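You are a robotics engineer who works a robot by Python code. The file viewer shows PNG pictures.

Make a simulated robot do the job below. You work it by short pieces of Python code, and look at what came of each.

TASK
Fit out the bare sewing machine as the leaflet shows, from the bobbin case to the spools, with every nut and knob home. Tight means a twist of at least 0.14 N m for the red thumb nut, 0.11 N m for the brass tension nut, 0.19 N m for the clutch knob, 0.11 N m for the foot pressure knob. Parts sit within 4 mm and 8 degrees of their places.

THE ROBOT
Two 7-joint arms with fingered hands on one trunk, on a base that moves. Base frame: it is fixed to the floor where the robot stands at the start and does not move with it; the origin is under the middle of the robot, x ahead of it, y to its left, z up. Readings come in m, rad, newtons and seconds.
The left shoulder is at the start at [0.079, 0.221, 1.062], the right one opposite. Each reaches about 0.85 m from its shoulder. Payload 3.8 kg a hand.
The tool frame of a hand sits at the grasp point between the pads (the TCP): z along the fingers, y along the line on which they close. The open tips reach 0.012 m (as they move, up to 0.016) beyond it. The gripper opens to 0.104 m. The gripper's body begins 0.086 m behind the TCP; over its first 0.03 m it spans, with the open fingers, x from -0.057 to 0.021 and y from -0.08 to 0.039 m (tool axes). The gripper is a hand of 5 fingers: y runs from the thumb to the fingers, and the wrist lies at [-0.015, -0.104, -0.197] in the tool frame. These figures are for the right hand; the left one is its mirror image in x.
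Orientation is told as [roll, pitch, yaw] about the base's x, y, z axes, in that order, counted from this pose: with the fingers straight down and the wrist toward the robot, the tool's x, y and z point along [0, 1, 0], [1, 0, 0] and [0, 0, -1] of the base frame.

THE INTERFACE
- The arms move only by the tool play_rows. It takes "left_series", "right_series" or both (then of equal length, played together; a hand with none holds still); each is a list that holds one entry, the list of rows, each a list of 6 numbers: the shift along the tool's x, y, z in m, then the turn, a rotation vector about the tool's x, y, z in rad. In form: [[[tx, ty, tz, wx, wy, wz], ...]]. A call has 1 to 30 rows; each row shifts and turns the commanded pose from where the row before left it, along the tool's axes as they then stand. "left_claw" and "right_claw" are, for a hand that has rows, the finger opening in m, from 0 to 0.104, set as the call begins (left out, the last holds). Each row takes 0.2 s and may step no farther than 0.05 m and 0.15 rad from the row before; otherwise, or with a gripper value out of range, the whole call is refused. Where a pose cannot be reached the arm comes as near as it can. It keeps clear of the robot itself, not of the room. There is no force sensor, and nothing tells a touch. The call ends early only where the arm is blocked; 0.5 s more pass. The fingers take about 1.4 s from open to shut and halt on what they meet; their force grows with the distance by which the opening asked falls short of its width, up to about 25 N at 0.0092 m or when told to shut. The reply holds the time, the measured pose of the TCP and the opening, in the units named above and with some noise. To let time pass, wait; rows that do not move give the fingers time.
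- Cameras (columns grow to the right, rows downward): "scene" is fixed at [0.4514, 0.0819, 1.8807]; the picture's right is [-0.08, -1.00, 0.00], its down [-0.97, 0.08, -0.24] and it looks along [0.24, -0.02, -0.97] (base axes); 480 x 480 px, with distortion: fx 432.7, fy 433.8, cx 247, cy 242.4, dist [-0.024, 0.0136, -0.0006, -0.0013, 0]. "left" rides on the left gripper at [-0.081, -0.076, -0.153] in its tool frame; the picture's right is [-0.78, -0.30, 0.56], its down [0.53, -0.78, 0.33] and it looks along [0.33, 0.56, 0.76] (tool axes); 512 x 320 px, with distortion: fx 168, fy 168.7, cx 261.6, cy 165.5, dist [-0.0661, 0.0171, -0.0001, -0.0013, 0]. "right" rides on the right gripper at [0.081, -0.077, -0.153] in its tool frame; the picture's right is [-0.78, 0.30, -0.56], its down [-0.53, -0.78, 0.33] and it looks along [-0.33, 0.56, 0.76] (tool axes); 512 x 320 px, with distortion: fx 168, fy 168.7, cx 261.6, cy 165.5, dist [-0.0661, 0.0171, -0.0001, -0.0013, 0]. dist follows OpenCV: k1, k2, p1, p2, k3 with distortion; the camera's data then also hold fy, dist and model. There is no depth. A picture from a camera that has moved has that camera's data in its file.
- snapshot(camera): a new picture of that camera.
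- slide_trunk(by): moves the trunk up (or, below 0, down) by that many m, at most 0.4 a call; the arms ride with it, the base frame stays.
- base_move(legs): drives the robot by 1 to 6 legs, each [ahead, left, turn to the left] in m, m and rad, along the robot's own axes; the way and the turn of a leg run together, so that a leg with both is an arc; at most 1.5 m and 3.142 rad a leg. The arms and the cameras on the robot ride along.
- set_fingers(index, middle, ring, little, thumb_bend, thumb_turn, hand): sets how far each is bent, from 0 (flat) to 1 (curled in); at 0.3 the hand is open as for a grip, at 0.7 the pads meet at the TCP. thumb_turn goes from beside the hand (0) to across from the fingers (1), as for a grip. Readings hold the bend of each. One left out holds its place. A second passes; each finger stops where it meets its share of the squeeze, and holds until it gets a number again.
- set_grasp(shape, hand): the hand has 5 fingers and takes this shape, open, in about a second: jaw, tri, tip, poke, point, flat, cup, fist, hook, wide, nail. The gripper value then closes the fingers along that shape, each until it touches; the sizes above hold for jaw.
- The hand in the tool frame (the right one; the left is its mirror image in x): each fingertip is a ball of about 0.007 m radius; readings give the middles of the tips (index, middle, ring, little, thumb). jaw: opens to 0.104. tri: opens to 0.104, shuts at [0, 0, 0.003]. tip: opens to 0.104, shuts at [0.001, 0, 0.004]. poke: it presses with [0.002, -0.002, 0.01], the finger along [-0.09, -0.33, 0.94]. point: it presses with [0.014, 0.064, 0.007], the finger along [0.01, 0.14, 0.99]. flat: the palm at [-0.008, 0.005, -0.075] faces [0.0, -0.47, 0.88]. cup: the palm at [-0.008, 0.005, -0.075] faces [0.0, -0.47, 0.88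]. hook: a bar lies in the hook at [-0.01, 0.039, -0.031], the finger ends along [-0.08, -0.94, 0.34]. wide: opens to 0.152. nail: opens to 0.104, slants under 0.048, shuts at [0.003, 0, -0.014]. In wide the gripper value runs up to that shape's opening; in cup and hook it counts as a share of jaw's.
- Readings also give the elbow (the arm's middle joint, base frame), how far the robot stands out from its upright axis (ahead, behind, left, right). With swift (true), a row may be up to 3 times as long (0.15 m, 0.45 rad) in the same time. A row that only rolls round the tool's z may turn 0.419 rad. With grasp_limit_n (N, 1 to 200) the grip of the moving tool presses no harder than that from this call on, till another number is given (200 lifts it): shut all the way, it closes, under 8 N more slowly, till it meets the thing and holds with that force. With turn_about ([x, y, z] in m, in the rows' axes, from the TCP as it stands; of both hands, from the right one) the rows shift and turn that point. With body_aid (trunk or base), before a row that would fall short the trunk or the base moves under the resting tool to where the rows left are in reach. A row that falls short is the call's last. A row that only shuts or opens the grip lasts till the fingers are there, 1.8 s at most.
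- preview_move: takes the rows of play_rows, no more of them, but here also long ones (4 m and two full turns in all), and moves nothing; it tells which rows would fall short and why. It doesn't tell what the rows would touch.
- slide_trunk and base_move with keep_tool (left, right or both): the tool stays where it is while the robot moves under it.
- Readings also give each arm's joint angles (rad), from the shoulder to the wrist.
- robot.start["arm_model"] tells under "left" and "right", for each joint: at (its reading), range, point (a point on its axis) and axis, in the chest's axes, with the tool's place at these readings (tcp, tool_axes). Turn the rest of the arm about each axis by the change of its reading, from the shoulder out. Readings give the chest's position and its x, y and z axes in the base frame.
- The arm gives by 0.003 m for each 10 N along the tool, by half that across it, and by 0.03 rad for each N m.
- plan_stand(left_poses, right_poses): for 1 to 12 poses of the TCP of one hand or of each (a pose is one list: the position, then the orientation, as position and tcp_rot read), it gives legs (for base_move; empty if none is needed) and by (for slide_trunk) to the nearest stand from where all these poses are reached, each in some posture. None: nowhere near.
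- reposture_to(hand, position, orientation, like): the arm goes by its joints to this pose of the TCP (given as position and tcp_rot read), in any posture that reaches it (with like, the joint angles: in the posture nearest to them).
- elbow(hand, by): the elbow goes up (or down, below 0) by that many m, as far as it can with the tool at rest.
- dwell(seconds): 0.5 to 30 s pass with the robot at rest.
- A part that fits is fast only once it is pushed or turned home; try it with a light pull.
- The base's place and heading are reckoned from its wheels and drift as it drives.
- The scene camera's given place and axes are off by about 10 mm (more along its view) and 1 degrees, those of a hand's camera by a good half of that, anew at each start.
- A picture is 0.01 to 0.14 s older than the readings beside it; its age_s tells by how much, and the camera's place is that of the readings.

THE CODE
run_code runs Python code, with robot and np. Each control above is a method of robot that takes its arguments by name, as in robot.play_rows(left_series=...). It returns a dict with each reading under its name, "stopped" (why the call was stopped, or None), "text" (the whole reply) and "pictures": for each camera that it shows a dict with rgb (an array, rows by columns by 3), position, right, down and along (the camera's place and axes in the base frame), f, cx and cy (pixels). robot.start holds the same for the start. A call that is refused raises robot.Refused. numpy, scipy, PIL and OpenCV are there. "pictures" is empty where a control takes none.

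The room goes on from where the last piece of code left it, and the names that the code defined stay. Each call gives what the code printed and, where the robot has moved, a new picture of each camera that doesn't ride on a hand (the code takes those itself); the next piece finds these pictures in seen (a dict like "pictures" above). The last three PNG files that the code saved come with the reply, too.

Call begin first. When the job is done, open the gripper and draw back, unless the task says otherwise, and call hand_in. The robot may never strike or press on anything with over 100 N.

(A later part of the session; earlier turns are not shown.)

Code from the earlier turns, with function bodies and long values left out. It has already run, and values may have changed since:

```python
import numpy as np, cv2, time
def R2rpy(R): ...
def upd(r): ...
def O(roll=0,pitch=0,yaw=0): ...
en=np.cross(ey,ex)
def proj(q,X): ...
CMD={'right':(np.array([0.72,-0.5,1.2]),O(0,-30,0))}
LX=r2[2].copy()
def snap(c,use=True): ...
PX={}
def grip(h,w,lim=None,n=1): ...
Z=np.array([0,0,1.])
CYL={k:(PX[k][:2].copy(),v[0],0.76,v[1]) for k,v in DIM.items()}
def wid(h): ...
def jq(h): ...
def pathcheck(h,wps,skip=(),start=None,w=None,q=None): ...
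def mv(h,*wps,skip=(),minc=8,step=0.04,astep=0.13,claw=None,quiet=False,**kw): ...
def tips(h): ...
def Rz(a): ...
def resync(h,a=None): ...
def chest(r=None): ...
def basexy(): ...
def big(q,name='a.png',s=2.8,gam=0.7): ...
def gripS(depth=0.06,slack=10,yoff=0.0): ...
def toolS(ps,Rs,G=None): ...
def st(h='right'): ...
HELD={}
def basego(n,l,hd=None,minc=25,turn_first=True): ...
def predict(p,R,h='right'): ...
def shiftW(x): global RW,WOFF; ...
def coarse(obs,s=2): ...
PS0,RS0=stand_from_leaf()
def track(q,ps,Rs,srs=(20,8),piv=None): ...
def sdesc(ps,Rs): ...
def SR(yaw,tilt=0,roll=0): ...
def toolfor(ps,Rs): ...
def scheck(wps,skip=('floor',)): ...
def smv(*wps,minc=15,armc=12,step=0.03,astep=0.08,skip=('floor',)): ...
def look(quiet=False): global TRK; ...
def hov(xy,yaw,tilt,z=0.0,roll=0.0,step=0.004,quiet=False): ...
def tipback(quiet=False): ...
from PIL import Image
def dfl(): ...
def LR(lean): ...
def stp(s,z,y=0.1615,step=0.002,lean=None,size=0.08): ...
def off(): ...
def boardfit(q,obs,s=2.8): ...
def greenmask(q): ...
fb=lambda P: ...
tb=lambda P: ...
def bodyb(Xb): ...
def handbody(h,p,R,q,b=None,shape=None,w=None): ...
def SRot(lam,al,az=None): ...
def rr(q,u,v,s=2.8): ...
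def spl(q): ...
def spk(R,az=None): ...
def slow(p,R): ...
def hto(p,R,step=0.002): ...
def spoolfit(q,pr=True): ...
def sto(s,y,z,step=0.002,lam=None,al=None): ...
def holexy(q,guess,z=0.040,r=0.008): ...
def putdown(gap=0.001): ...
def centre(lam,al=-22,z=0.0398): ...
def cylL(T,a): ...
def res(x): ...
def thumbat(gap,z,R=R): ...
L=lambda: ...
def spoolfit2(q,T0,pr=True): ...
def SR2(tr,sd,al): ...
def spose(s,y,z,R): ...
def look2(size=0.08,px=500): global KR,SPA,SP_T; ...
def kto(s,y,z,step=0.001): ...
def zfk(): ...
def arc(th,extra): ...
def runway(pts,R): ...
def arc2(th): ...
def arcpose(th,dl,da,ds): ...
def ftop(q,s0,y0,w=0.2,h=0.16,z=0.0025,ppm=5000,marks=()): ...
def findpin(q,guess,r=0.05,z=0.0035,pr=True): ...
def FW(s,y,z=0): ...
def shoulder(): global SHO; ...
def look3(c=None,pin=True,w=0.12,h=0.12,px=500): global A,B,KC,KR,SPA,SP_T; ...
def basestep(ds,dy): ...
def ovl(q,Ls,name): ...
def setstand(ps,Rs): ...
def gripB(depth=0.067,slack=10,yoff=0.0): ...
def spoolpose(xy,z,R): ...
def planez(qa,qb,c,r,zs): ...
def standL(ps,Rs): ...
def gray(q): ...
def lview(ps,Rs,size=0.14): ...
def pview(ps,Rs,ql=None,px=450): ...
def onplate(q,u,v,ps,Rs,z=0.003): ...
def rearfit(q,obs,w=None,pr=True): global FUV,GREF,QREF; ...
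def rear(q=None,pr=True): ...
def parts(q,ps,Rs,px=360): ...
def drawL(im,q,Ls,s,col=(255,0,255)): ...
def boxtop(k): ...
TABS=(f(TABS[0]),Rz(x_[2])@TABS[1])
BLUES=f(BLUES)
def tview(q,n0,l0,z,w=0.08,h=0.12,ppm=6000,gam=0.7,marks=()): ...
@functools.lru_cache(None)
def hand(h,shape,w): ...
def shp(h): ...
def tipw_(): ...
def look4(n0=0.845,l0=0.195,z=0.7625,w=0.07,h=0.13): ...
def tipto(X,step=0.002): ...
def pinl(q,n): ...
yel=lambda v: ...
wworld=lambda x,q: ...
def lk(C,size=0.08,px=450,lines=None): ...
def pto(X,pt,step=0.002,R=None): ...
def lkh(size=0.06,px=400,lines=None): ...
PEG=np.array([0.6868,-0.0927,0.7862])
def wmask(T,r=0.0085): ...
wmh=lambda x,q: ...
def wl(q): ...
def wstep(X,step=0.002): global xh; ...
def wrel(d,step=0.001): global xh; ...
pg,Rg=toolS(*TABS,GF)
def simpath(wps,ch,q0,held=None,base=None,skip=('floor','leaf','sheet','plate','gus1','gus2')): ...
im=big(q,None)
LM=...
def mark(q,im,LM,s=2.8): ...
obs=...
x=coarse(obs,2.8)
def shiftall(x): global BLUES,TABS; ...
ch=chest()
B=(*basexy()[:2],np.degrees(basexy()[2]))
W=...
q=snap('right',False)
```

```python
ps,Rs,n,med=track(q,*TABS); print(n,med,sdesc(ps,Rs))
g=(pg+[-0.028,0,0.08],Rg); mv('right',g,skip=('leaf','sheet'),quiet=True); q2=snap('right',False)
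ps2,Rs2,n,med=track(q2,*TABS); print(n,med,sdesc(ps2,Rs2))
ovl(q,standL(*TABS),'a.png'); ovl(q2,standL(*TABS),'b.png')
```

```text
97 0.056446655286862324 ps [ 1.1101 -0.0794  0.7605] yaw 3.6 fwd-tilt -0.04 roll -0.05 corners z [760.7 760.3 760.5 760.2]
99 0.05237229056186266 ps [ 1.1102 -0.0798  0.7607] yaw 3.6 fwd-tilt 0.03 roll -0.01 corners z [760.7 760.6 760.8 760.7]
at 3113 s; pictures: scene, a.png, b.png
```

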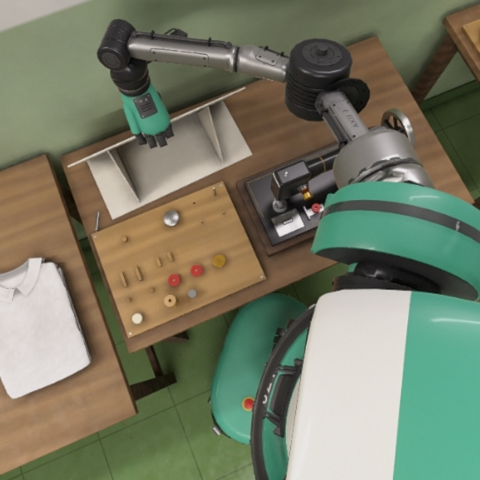

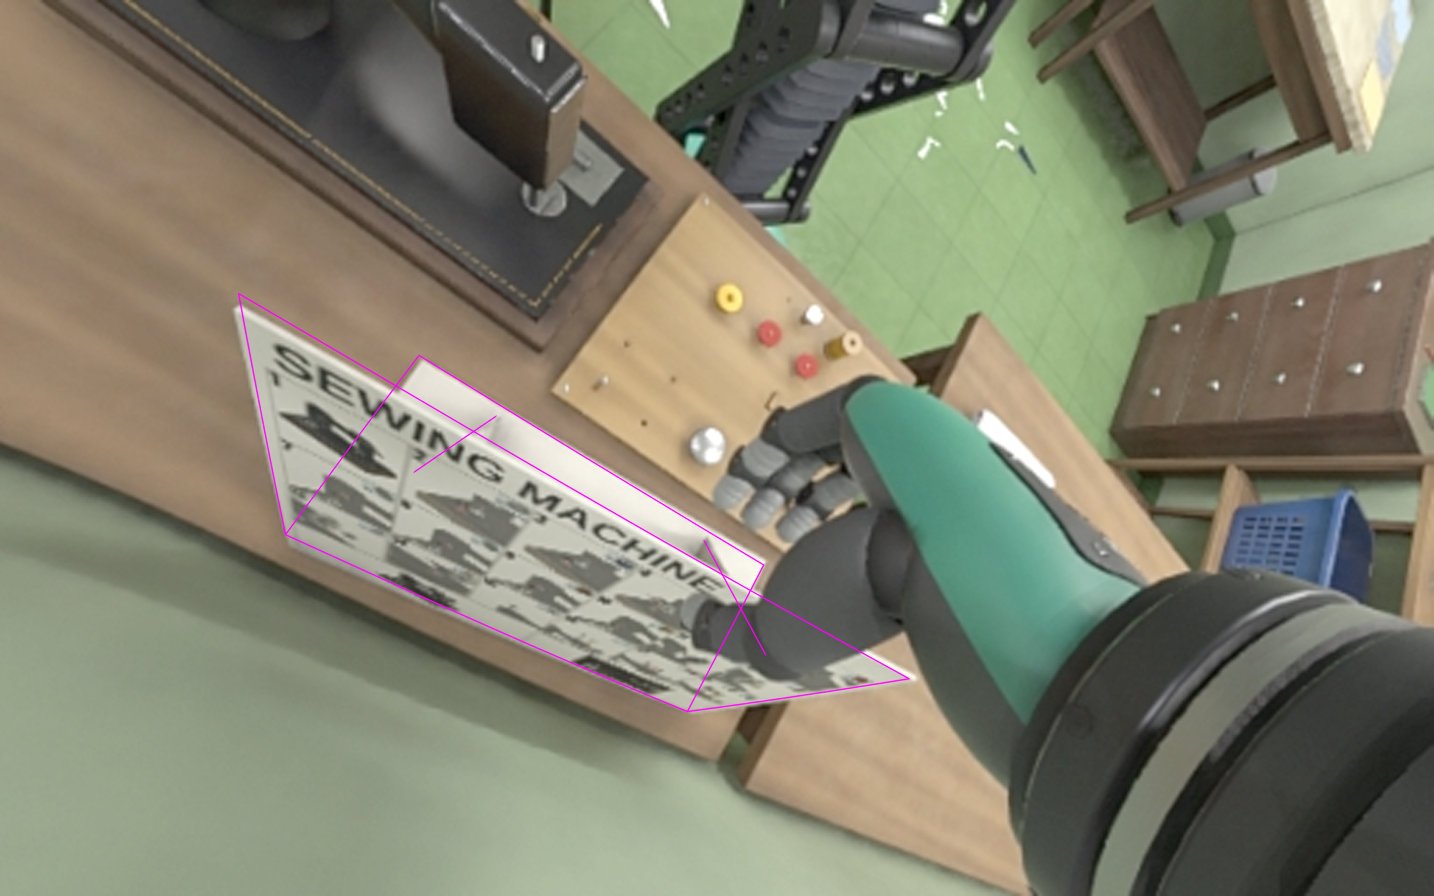

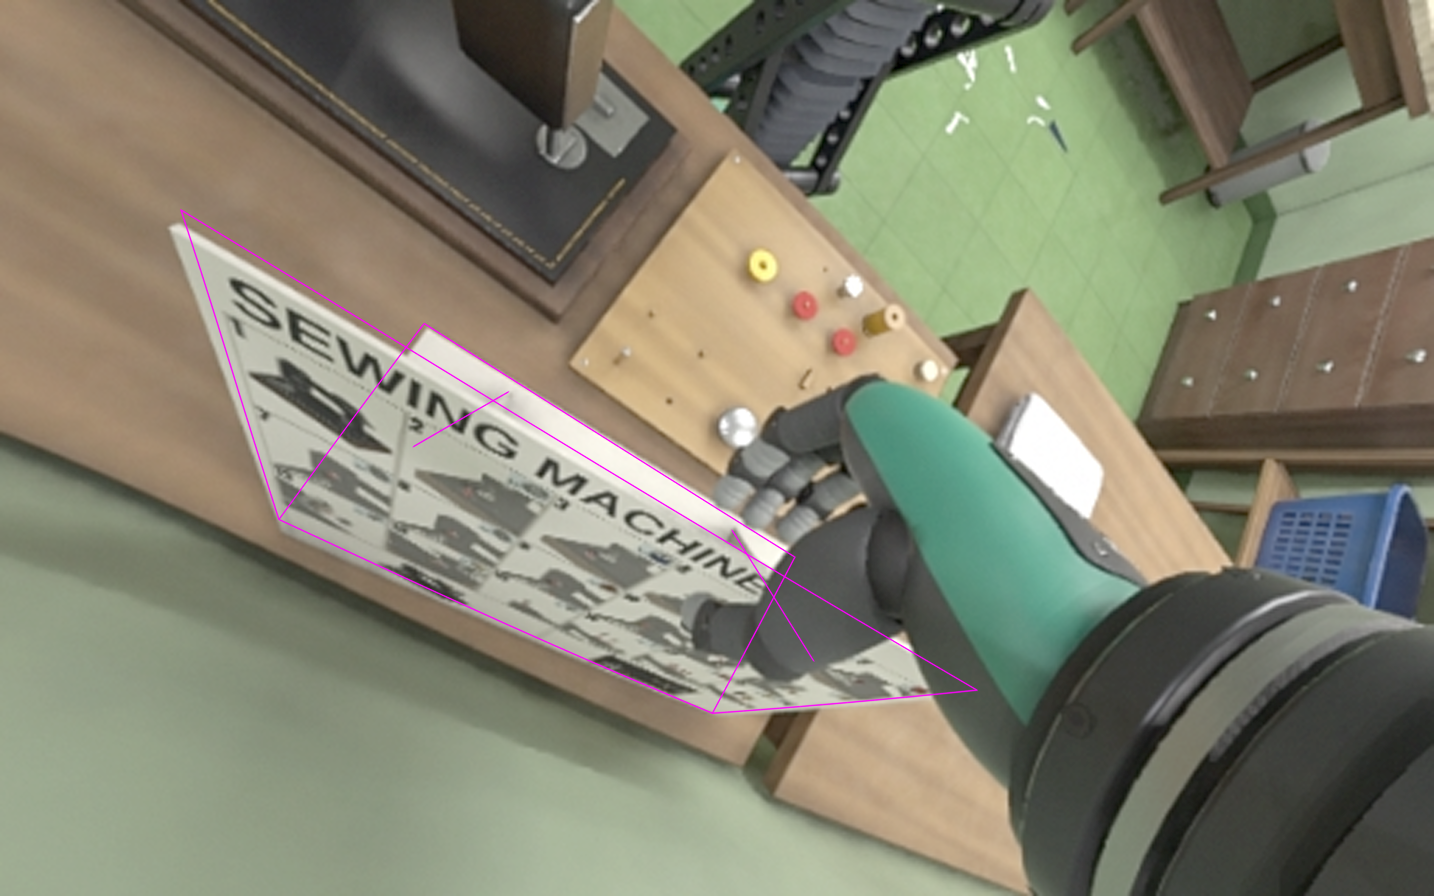

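```python
TABS=(ps2.copy(),SR(3.6)); setstand(*TABS)
Ll=(LX-PS0)@RS0; s_=Ll@[-0.5,0,0.866]; o_=Ll@[0.866,0,0.5]; cf=np.polyfit(s_,o_,1); print(cf,np.polyval(cf,[0.233,0.3]),s_.max(),Ll[:,1].min(),Ll[:,1].max(),en,RS0@[0.866,0,0.5])
print((tips('right')*1e3).round(1))
nS=TABS[1]@np.array([0.866,0,0.5]); upS=TABS[1]@np.array([-0.5,0,0.866])
pg,Rg=toolS(*TABS,gripS(0.067,6)); pg=pg+nS*(np.polyval(cf,0.233)-0.0015)
print(pg,np.degrees(R2rpy(Rg)))
mv('right',(pg+upS*0.095,Rg),skip=('leaf','sheet','gus1','gus2'),quiet=True,step=0.02)
mv('right',(pg+upS*0.055,Rg),skip=('leaf','sheet','gus1','gus2'),quiet=True,step=0.01); q=snap('right',False); ps,Rs,n,med=track(q,*TABS); print(n,med,sdesc(ps,Rs))
Tw=q['vp']+tips('right')@q['vR'].T; print('tip offsets from face',((Tw-ps)@nS-np.polyval(cf,0.29)).round(4))
big(q,'a.png')
```

```text
[-0.0029  0.0071] [0.0065 0.0063] 0.2885897726002357 -0.19083359516008572 0.19772888581545356 [-0.8685 -0.0182  0.4954] [-0.8658 -0.0182  0.5   ]
[[  6.1  25.5   4.5]
 [-10.8  25.    4.1]
 [-27.9  25.5  -0.4]
 [-42.5  27.7 -12.1]
 [  0.2 -25.4   3.3]]
[ 0.9968 -0.0869  0.9681] [   0.    24.  -176.4]
107 0.050240125127004376 ps [ 1.1104 -0.0798  0.7604] yaw 3.7 fwd-tilt 0.05 roll 0.03 corners z [760.3 760.5 760.4 760.7]
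tip offsets from face [-0.0277 -0.0271 -0.0272 -0.0281  0.0231]
at 3115 s; pictures: scene, a.png
```

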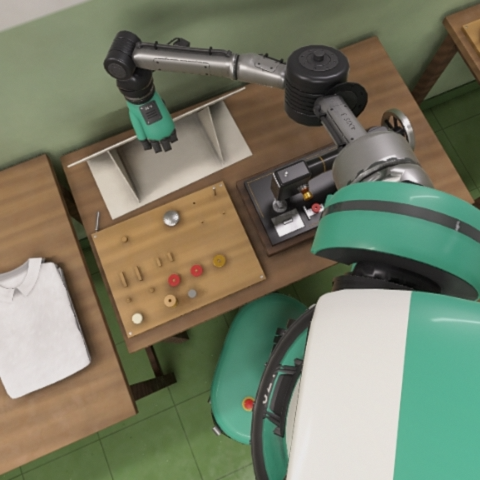

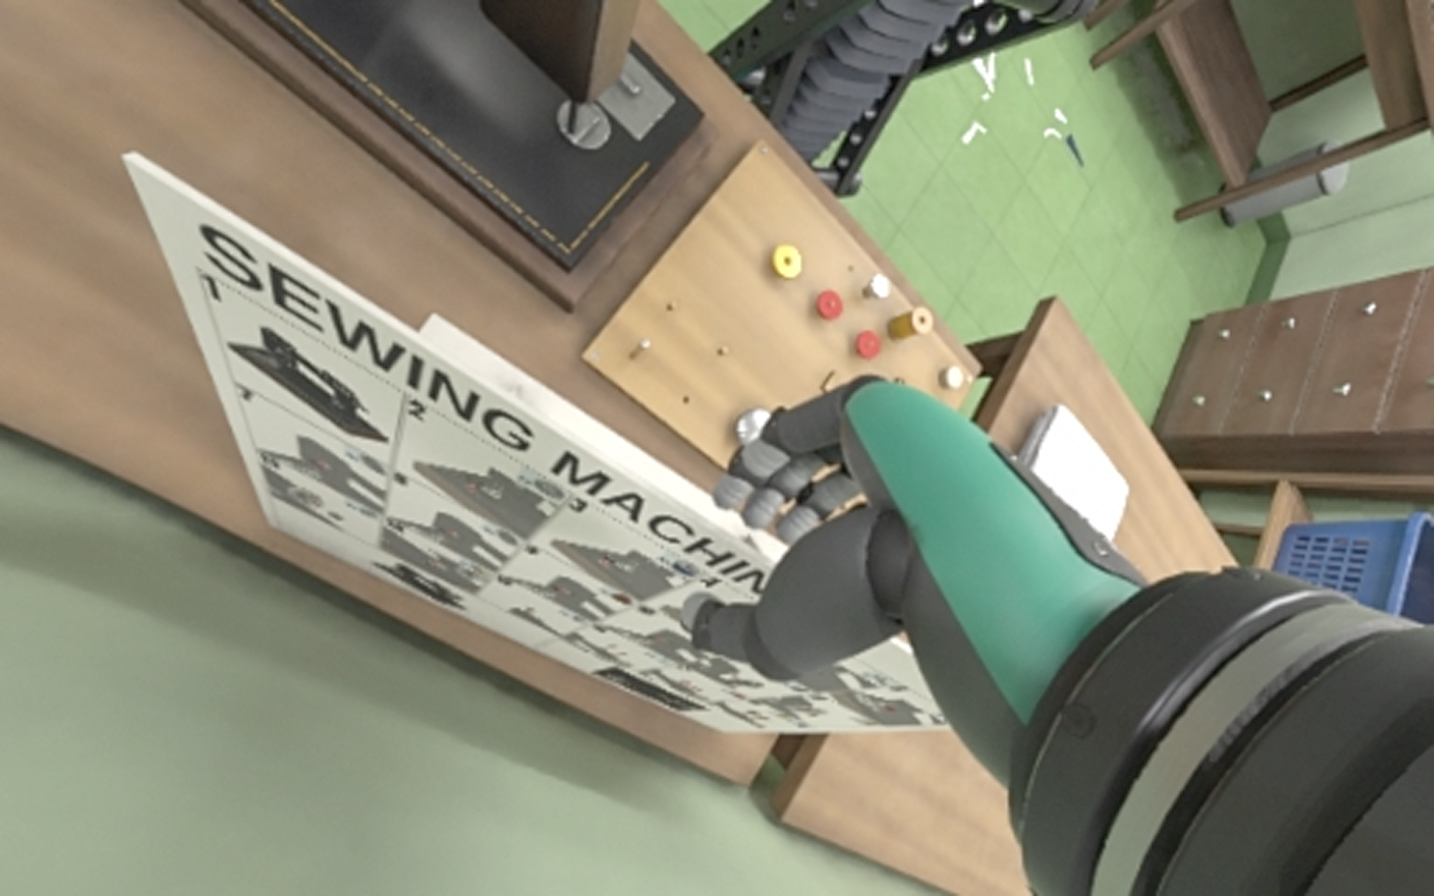

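```python
SK=('leaf','sheet','gus1','gus2','plate')
for d in (0.02,0.008,0.0):
    mv('right',(pg+upS*d,Rg),skip=SK,quiet=True,step=0.006); q=snap('right',False); ps,Rs,n,med=track(q,*TABS); print(d,n,round(med,2),sdesc(ps,Rs))
grip('right',0.012,200); q=snap('right',False); ps,Rs,n,med=track(q,*TABS); print(n,round(med,2),sdesc(ps,Rs))
grip('right',0.0,200); grip('right',0.0,200,2); q=snap('right',False); ps,Rs,n,med=track(q,*TABS); print(wid('right'),n,round(med,2),sdesc(ps,Rs))
p,R=q['vp'],q['vR']; HELD.update(p=R.T@(ps-p),R=R.T@Rs); setstand(None,None); look(); big(q,'a.png')
```

```text
0.02 101 0.05 ps [ 1.1102 -0.0799  0.7604] yaw 3.7 fwd-tilt 0.02 roll 0.04 corners z [760.2 760.5 760.3 760.6]
0.008 96 0.05 ps [ 1.1107 -0.0792  0.7605] yaw 3.7 fwd-tilt -0.02 roll 0.09 corners z [760.2 760.8 760.1 760.8]
0.0 99 0.05 ps [ 1.1108 -0.0803  0.7603] yaw 3.6 fwd-tilt 0.02 roll 0.06 corners z [760.1 760.5 760.1 760.5]
103 0.05 ps [ 1.1107 -0.0806  0.7603] yaw 3.6 fwd-tilt 0.03 roll 0.03 corners z [760.2 760.4 760.3 760.5]
0.0001 110 0.06 ps [ 1.111  -0.09    0.7604] yaw -0.7 fwd-tilt -0.08 roll 0.08 corners z [760.2 760.7 759.9 760.4]
n 110 0.05 depth 66.6 y 1.7 off 4.1 slack -5.9 inplane -2.1 | ps [ 1.1109 -0.09    0.7605] yaw -0.7 fwd-tilt -0.07 roll 0.07 corners z [760.2 760.7 760.  760.5]
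at 3121 s; pictures: scene, a.png
```

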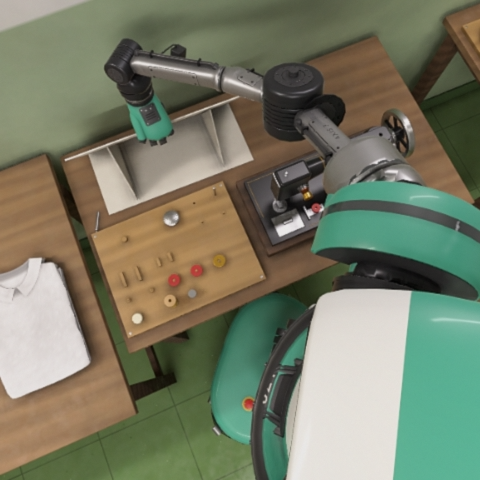

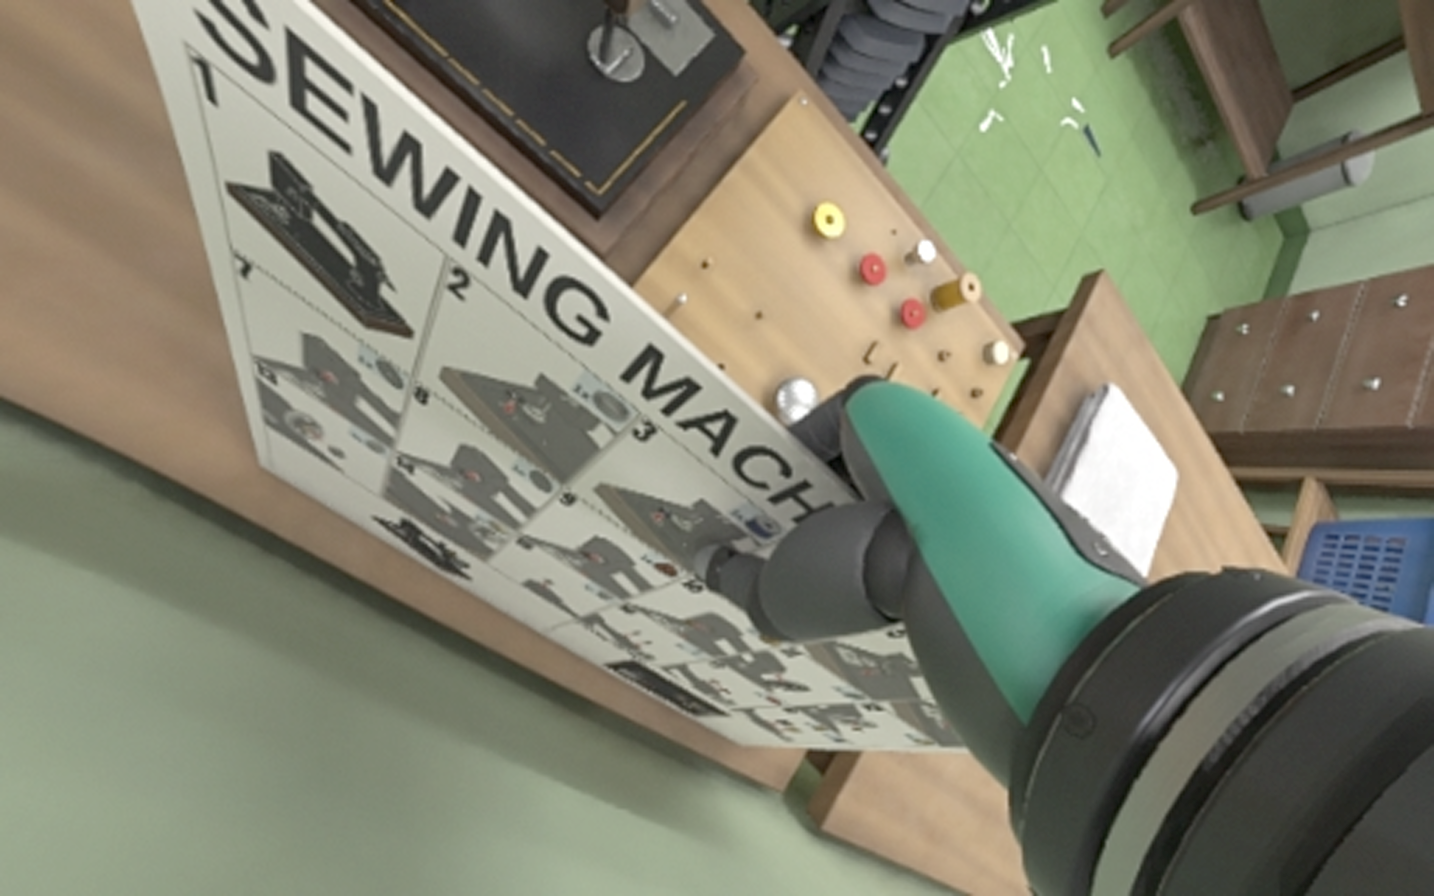

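```python
p,R=CMD['right']
hto(p+Z*0.012,R,0.004); look()
hto(p+Z*0.035,R,0.006); look()
hto(p+np.array([-0.003,0,0.06]),R,0.008); q,ps,Rs=look(); st('right'); big(q,'a.png')
```

```text
n 110 0.06 depth 66.5 y 1.7 off 4.3 slack -1.0 inplane -2.0 | ps [ 1.0914 -0.0898  0.7623] yaw -2.8 fwd-tilt 5.14 roll 0.74 corners z [759.5 765.  776.6 782.1]
n 107 0.06 depth 66.5 y 1.5 off 4.3 slack 0.5 inplane -1.4 | ps [ 1.0867 -0.088   0.7836] yaw -3.2 fwd-tilt 6.66 roll 1.52 corners z [778.  789.2 800.1 811.3]
n 106 0.06 depth 66.5 y 1.4 off 4.3 slack 0.5 inplane -1.5 | ps [ 1.0826 -0.0882  0.8087] yaw -3.0 fwd-tilt 6.66 roll 1.36 corners z [803.7 813.7 825.7 835.7]
[ 0.992 -0.087  1.028] [   0.    23.8 -176.3] [ 0.99  0.92 -0.98  1.07  1.39 -1.65 -2.31] elb [ 0.78 -0.31  1.28] [(90, 'wall', 'wrist'), (228, 'hstud', 'arm')] 1.3788
at 3124 s; pictures: scene, a.png
```

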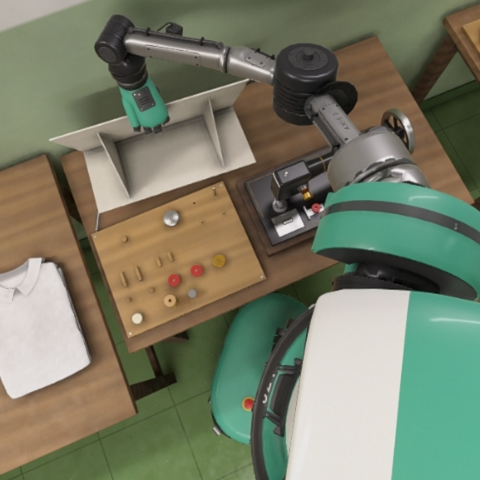

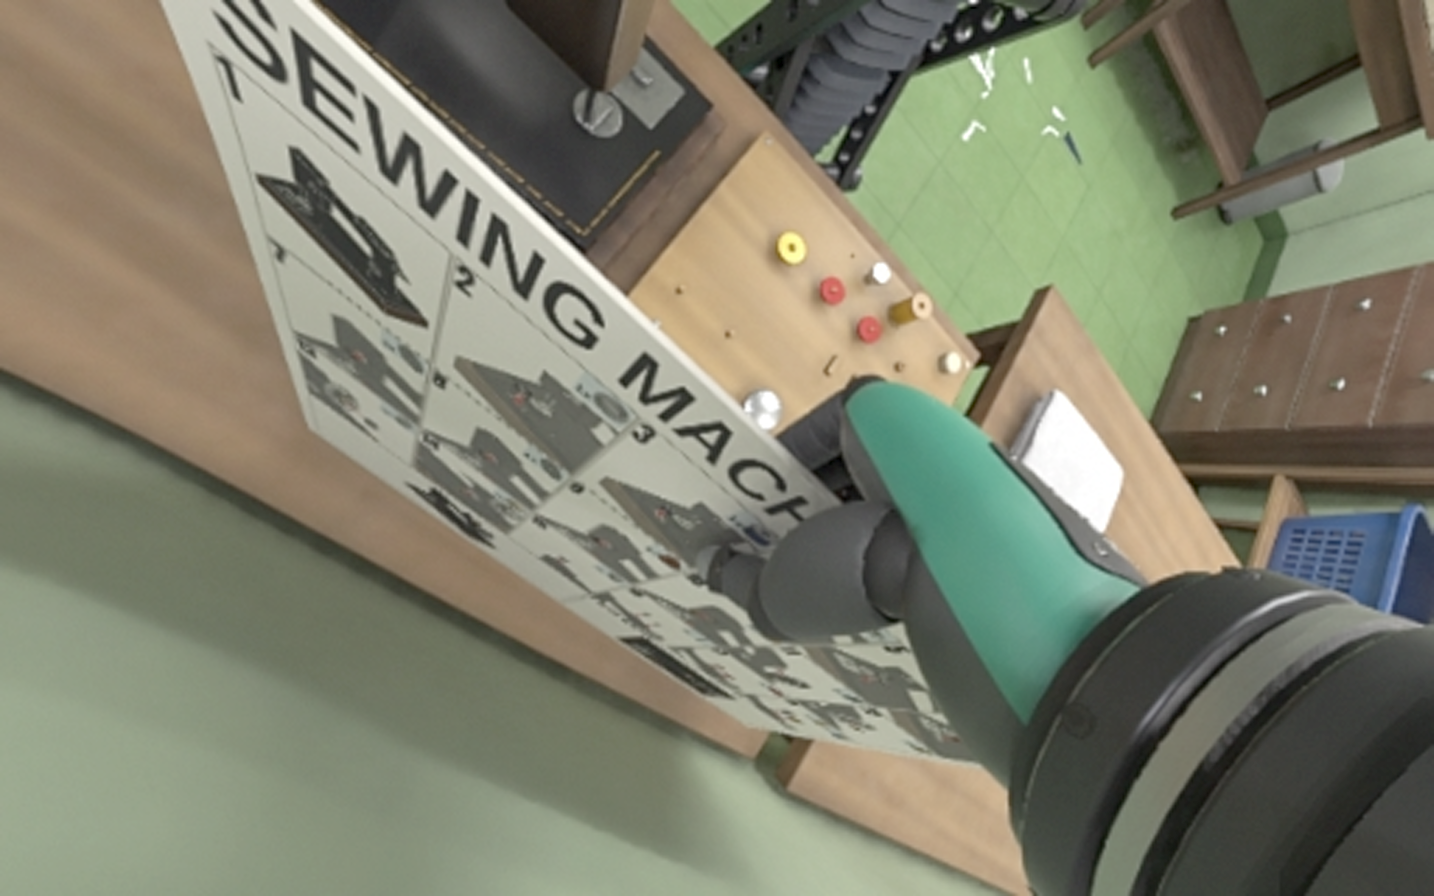

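```python
CYL['pin2']=(CYL['pin2'][0],CYL['pin2'][1],CYL['pin2'][2],max(CYL['pin2'][3],0.836))
smv((np.array([0.985,-0.08,1.115]),O(0,22,183)),minc=15); look()
smv((np.array([0.95,-0.01,1.12]),O(0,21,183)),(np.array([0.86,0.03,1.12]),O(0,21,180)),minc=25); look()
for y in (150,120,90):
    smv((np.array([0.855,0.03,1.12]),O(0,22,y)),minc=25,astep=0.06)
q,ps,Rs=look(); big(q,'a.png')
```

```text
stand clr (28.2, 'pin2') [ 0.984 -0.082  1.114] [  -0.1   21.7 -176.9] [ 1.1   0.95 -0.92  1.16  1.44 -1.85 -2.22] elb [ 0.79 -0.31  1.31] [(91, 'wall', 'wrist'), (253, 'hstud', 'arm')] 1.3787
n 105 0.06 depth 66.5 y 1.4 off 4.3 slack 1.0 inplane -1.8 | ps [ 1.0636 -0.0848  0.8916] yaw -3.7 fwd-tilt 9.31 roll 0.79 corners z [888.7 894.5 919.4 925.3]
stand clr (67.0, 'pin2') [0.859 0.028 1.121] [  0.1  21.1 179.9] [ 1.07  0.77 -0.93  1.42  1.45 -1.83 -1.74] elb [ 0.78 -0.26  1.29] [(212, 'wall', 'wrist'), (234, 'hstud', 'arm')] 1.3827
n 106 0.05 depth 66.5 y 1.0 off 4.3 slack 0.5 inplane -1.8 | ps [0.9383 0.0211 0.8972] yaw -6.6 fwd-tilt 9.33 roll 0.45 corners z [895.6 898.9 926.4 929.7]
stand clr (60.0, 'pin2') [0.855 0.029 1.119] [ -0.1  21.7 150.1] [ 1.04  0.81 -0.9   1.48  1.44 -1.7  -1.24] elb [ 0.78 -0.28  1.28] [(214, 'wall', 'wrist'), (228, 'hstud', 'arm')] 1.3791
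stand clr (61.5, 'wall') [0.854 0.029 1.12 ] [  0.   21.8 120.4] [ 0.99  0.85 -0.86  1.55  1.36 -1.6  -0.72] elb [ 0.78 -0.29  1.28] [(219, 'wall', 'wrist'), (223, 'hstud', 'arm')] 1.3791
stand clr (61.4, 'wall') [0.854 0.029 1.12 ] [-0.1 22.  90. ] [ 0.94  0.88 -0.83  1.62  1.24 -1.55 -0.19] elb [ 0.78 -0.31  1.28] [(220, 'hstud', 'arm'), (227, 'head', 'arm')] 1.3791
n 105 0.07 depth 66.3 y 0.3 off 4.5 slack 1.2 inplane -2.1 | ps [ 0.8454 -0.0512  0.8966] yaw -97.4 fwd-tilt 9.07 roll 0.64 corners z [894.2 898.9 924.2 928.9]
at 3135 s; pictures: scene, a.png
```

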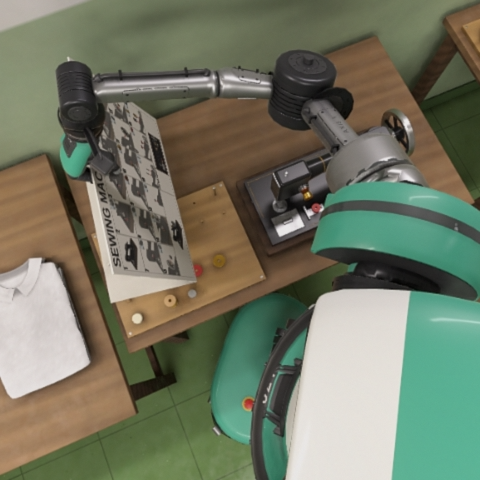

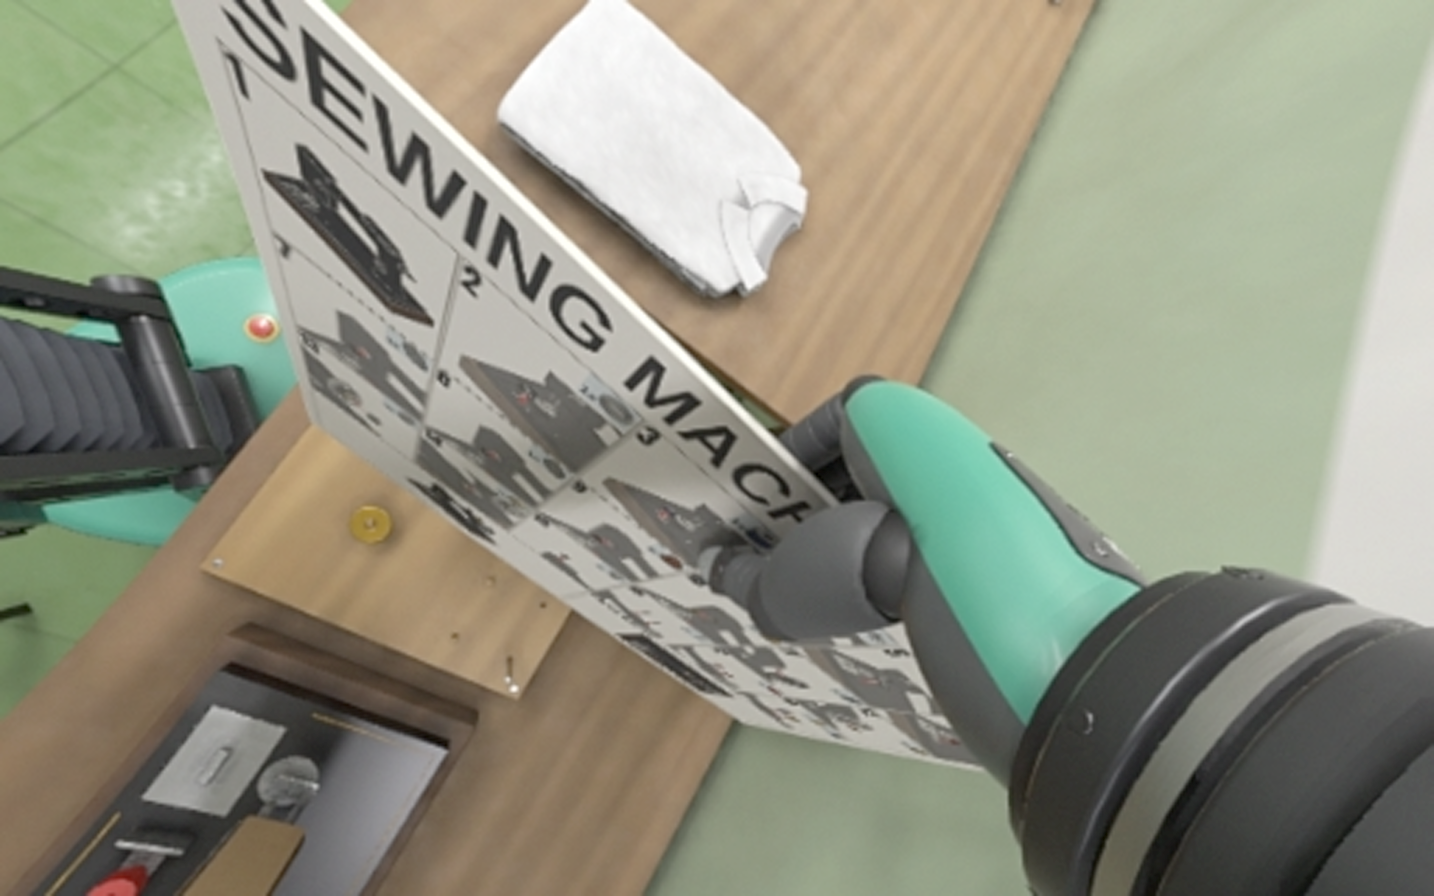

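```python
for y in (60,30,9):
    smv((np.array([0.86,0.03,1.12]),O(0,22,y)),minc=25,astep=0.06)
q,ps,Rs=look()
smv((np.array([0.97,0.0,1.11]),O(0,23,9)),minc=25); q,ps,Rs=look()
g=toolfor([0.925,-0.10,0.86],SR(181.2,7.5,0.3)); print(g[0],np.degrees(R2rpy(g[1])),predict(*g),scheck([g]))
g2=toolfor([0.925,-0.264,0.81],SR(181.2,7.0,0.3)); print(g2[0],np.degrees(R2rpy(g2[1])),predict(*g2),scheck([g,g2]))
big(q,'a.png')
```

```text
stand clr (48.1, 'wall') [0.859 0.029 1.119] [ 0.1 21.8 60.1] [ 0.93  0.91 -0.83  1.67  1.11 -1.55  0.35] elb [ 0.78 -0.31  1.28] [(208, 'wall', 'little'), (220, 'hstud', 'arm')] 1.378
stand clr (53.7, 'wall') [0.859 0.028 1.12 ] [ 0.3 22.  30.4] [ 0.9   0.89 -0.8   1.7   0.99 -1.65  0.88] elb [ 0.78 -0.31  1.27] [(201, 'wall', 'little'), (214, 'hstud', 'arm')] 1.378
stand clr (64.5, 'pin2') [0.858 0.029 1.12 ] [ 0.2 22.   9.3] [ 0.9   0.87 -0.8   1.71  0.92 -1.74  1.25] elb [ 0.78 -0.3   1.27] [(210, 'wall', 'little'), (212, 'hstud', 'arm')] 1.3808
n 105 0.06 depth 66.3 y 0.2 off 4.6 slack 0.4 inplane -2.0 | ps [0.7749 0.025  0.8976] yaw -177.8 fwd-tilt 8.30 roll 0.35 corners z [896.3 898.9 923.8 926.4]
stand clr (57.5, 'pin2') [ 0.969 -0.001  1.109] [ 0.3 23.2  9.2] [ 0.97  0.86 -0.78  1.32  0.92 -1.62  0.92] elb [ 0.78 -0.3   1.28] [(97, 'wall', 'little'), (226, 'hstud', 'arm')] 1.3809
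n 105 0.06 depth 66.3 y 0.3 off 4.7 slack 0.8 inplane -2.2 | ps [ 0.8827 -0.0047  0.8887] yaw -177.6 fwd-tilt 7.50 roll 0.18 corners z [888.  889.3 912.8 914.1]
[ 1.0115 -0.0972  1.0809] [ 0.1994 23.1895  8.037 ] (np.float64(0.0), array([ 0.81,  1.06, -0.7 ,  1.33,  1.03, -1.48,  0.79]), array([ 0.78, -0.36,  1.29]), [(56, 'wall', 'little'), (238, 'hstud', 'arm')]) (27.5, 'wall')
[ 1.0134 -0.2612  1.0302] [ 0.2644 23.6859  8.0629] (np.float64(0.0001), array([ 0.32,  1.51, -0.63,  1.42,  1.41, -1.06,  0.64]), array([ 0.75, -0.46,  1.35]), [(53, 'wall', 'little'), (216, 'head', 'thumb')]) (27.3, 'wall')
at 3143 s; pictures: scene, a.png
```

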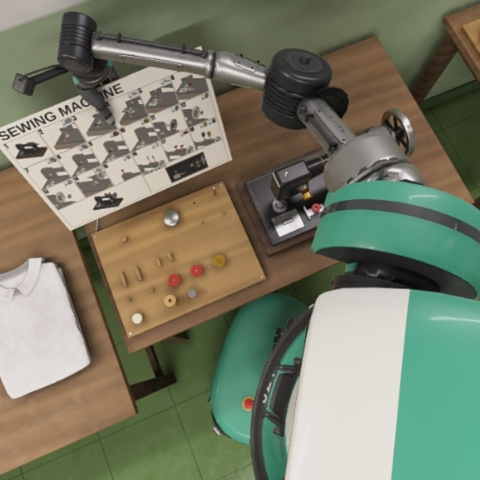

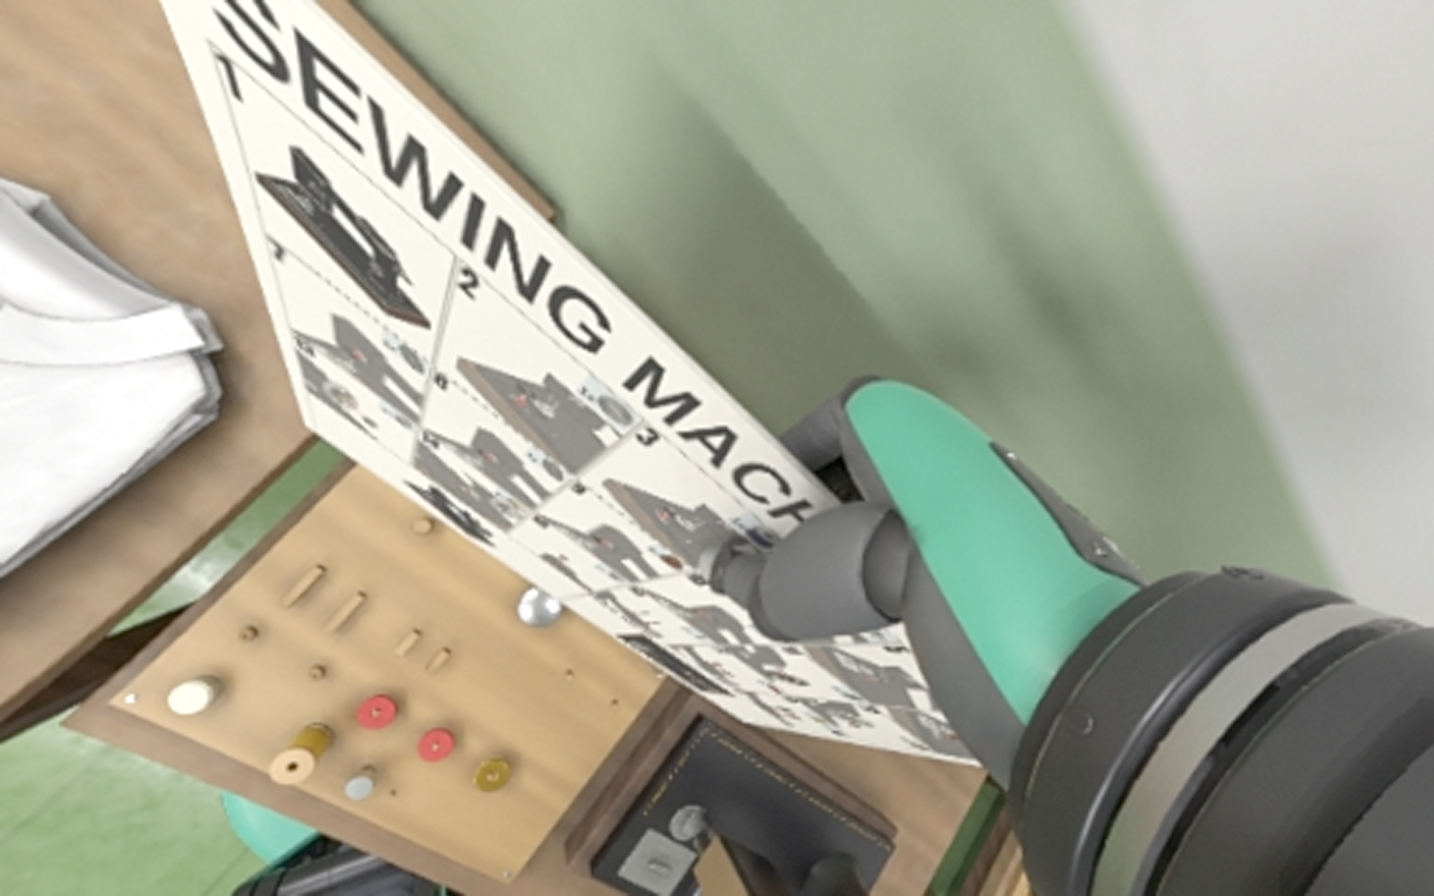

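```python
g=toolfor([0.921,-0.08,0.86],SR(181.2,7.0,0.2)); smv(g,minc=20); look()
g=toolfor([0.922,-0.15,0.80],SR(181.2,6.5,0.2)); smv(g,minc=20); look()
g=toolfor([0.922,-0.264,0.785],SR(181.2,6.0,0.2)); print(predict(*g)); smv(g,minc=12); q,ps,Rs=look(); big(q,'a.png')
```

```text
stand clr (31.2, 'wall') [ 1.007 -0.078  1.08 ] [ 0.6 23.4  8.3] [ 0.84  1.01 -0.71  1.3   1.   -1.49  0.8 ] elb [ 0.78 -0.35  1.28] [(59, 'wall', 'little'), (230, 'hstud', 'arm')] 1.3809
n 106 0.06 depth 66.3 y 0.2 off 4.7 slack 0.3 inplane -2.6 | ps [ 0.9176 -0.0781  0.8599] yaw -179.0 fwd-tilt 6.67 roll -0.37 corners z [861.3 858.6 883.4 880.7]
stand clr (30.0, 'wall') [ 1.011 -0.149  1.019] [ 0.1 23.7  8.1] [ 0.65  1.16 -0.72  1.32  1.11 -1.28  0.76] elb [ 0.76 -0.4   1.29] [(55, 'wall', 'little'), (221, 'pin2', 'thumb')] 1.3785
n 107 0.06 depth 66.1 y 0.2 off 4.6 slack 0.8 inplane -1.3 | ps [ 0.9235 -0.1551  0.7985] yaw -178.4 fwd-tilt 7.12 roll 1.20 corners z [794.  802.9 817.6 826.5]
(np.float64(0.0), array([ 0.36,  1.44, -0.67,  1.35,  1.41, -1.05,  0.6 ]), array([ 0.75, -0.46,  1.33]), [(51, 'wall', 'little'), (212, 'head', 'thumb')])
stand clr (24.3, 'table') [ 1.011 -0.262  1.002] [ 1.5 24.9  8.3] [ 0.36  1.45 -0.7   1.35  1.42 -1.03  0.6 ] elb [ 0.75 -0.46  1.34] [(53, 'wall', 'little'), (209, 'head', 'thumb')] 1.3785
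n 103 0.05 depth 66.0 y 0.2 off 4.6 slack 1.8 inplane -0.6 | ps [ 0.9221 -0.2671  0.7821] yaw -178.8 fwd-tilt 6.84 roll 0.80 corners z [779.1 785.  801.7 807.6]
at 3147 s; pictures: scene, a.png
```

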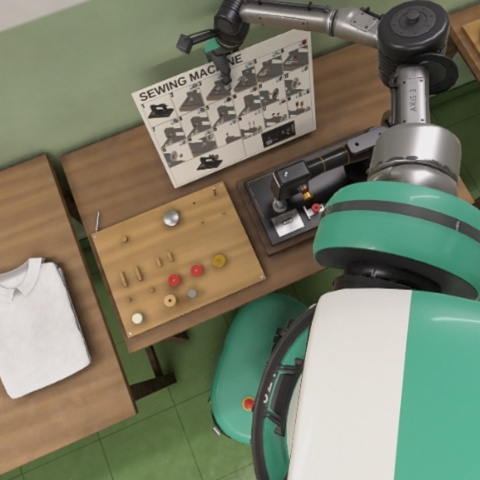

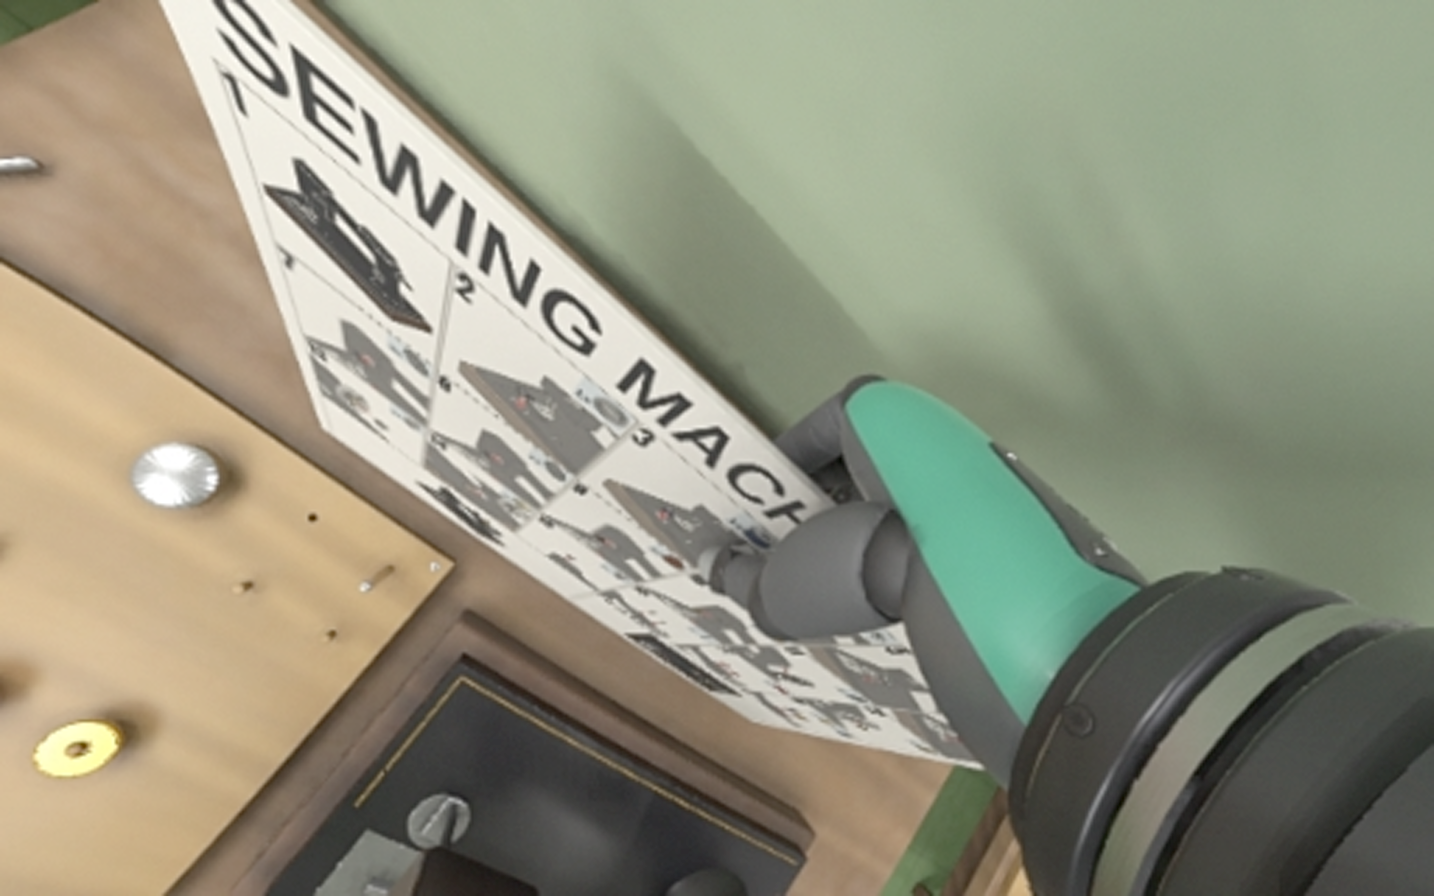

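```python
c,ps,Rs=hov([0.9208,-0.264],181.2,6.8,z=0.768,roll=0.3)
p,R=CMD['right']; hto(p+np.array([0.9208,-0.264,0.7600])-ps,R,0.002); c,ps,Rs=look()
c,ps,Rs=tipback(); st('right'); big(c,'a.png')
```

```text
n 104 0.06 depth 66.0 y 0.2 off 4.6 slack 1.6 inplane -1.6 | ps [ 0.9222 -0.2598  0.7688] yaw -179.0 fwd-tilt 6.81 roll -0.66 corners z [771.2 766.3 793.7 788.8]
n 104 0.05 depth 66.0 y 0.2 off 4.6 slack 1.2 inplane -1.1 | ps [ 0.9195 -0.2672  0.761 ] yaw -178.9 fwd-tilt 6.40 roll -0.00 corners z [761.  761.  782.2 782.2]
n 114 0.05 depth 66.0 y 0.2 off 4.6 slack -5.1 inplane -2.0 | ps [ 0.9212 -0.2654  0.7597] yaw -179.3 fwd-tilt -0.01 roll -0.02 corners z [759.8 759.7 759.8 759.7]
[ 1.036 -0.264  0.968] [ 1.9 24.7  8.5] [ 0.43  1.29 -0.7   1.14  1.36 -1.04  0.48] elb [ 0.75 -0.43  1.3 ] [(31, 'wall', 'little'), (193, 'table', 'mid')] 1.3795
at 3152 s; pictures: scene, a.png
```

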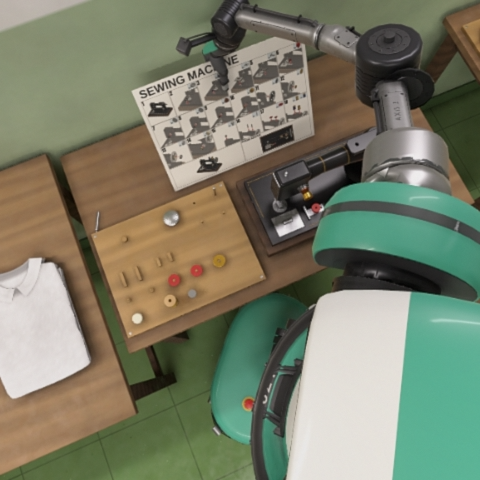

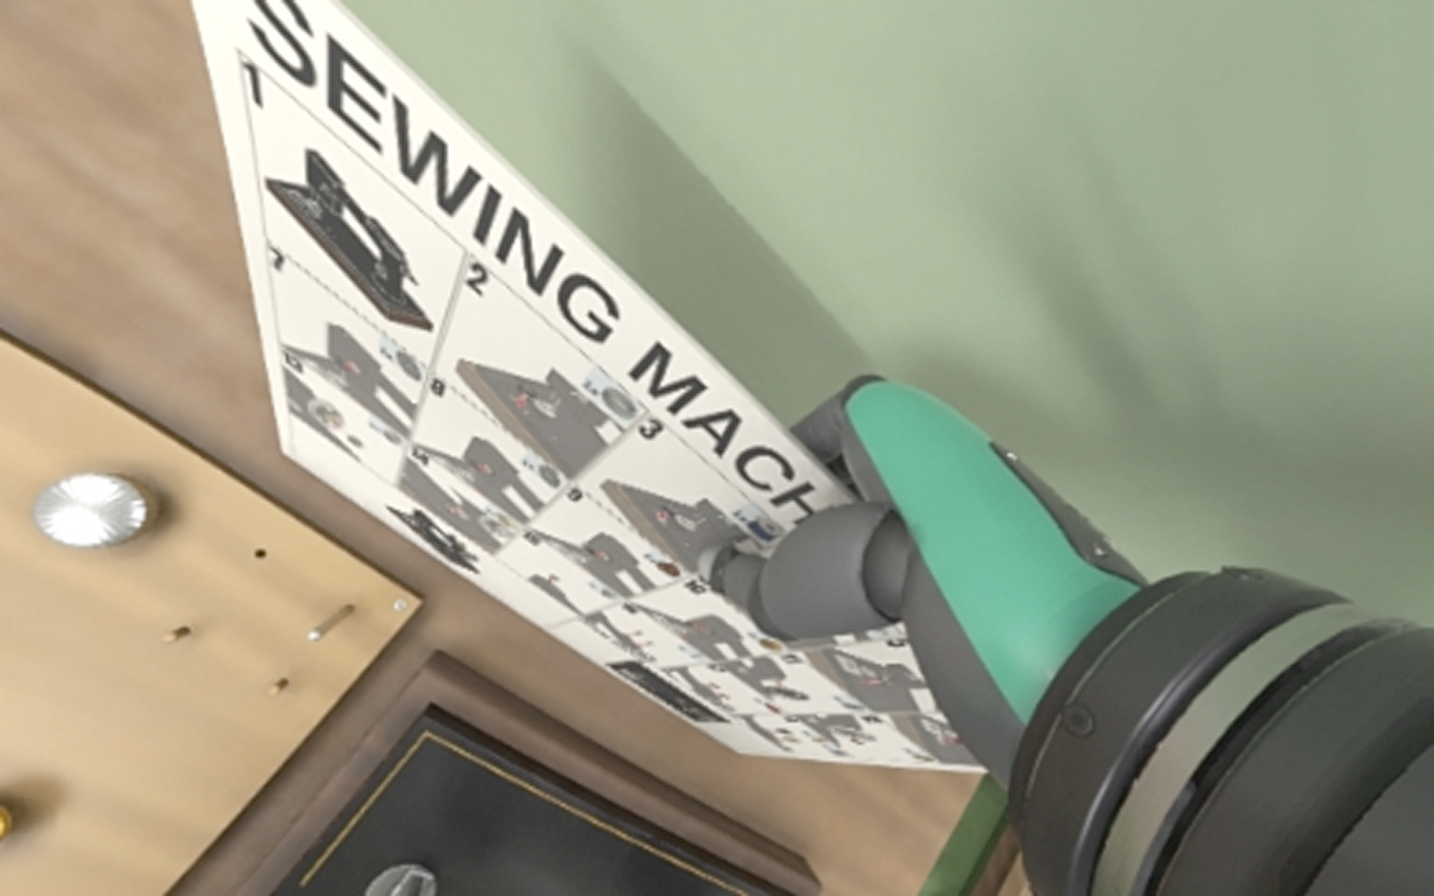

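```python
grip('right',0.008,200); grip('right',0.03,200); q=snap('right',False); ps,Rs,n,med=track(q,ps,Rs); print(n,sdesc(ps,Rs))
STN=(ps.copy(),SR(np.degrees(np.arctan2(Rs[1,0],Rs[0,0])))); HELD.clear(); resync('right',q)
nS=STN[1]@np.array([0.866,0,0.5]); upS=STN[1]@np.array([-0.5,0,0.866]); setstand(STN[0]+nS*0.0045,STN[1])
p,R=CMD['right']
for pe in (24,16,10):
    for fw in (0,0.006):
        wps=[(p+upS*0.03+nS*fw*0.5,O(1,24-(24-pe)*0.3,5)),(p+upS*0.08+nS*fw,O(0,pe,2)),(p+upS*0.08+nS*fw+[-0.02,0,0.04],O(0,pe,2))]
        print(pe,fw,pathcheck('right',wps,('leaf','wall'))[0],pathcheck('right',wps,('leaf','sheet','gus1','gus2','plate'))[0])
```

```text
109 ps [ 0.9219 -0.2651  0.7603] yaw -179.3 fwd-tilt 0.07 roll 0.03 corners z [760.2 760.4 760.4 760.6]
24 0 (10.1, 'sheet', 'thumb') (-5.8, 'wall', 'little')
24 0.006 (6.7, 'sheet', 'index') (-0.6, 'wall', 'little')
16 0 (9.4, 'sheet', 'thumb') (4.1, 'wall', 'little')
16 0.006 (7.1, 'sheet', 'index') (9.2, 'wall', 'little')
10 0 (8.7, 'sheet', 'thumb') (7.9, 'wall', 'little')
10 0.006 (7.0, 'sheet', 'little') (13.1, 'wall', 'little')
at 3154 s; pictures: scene
```

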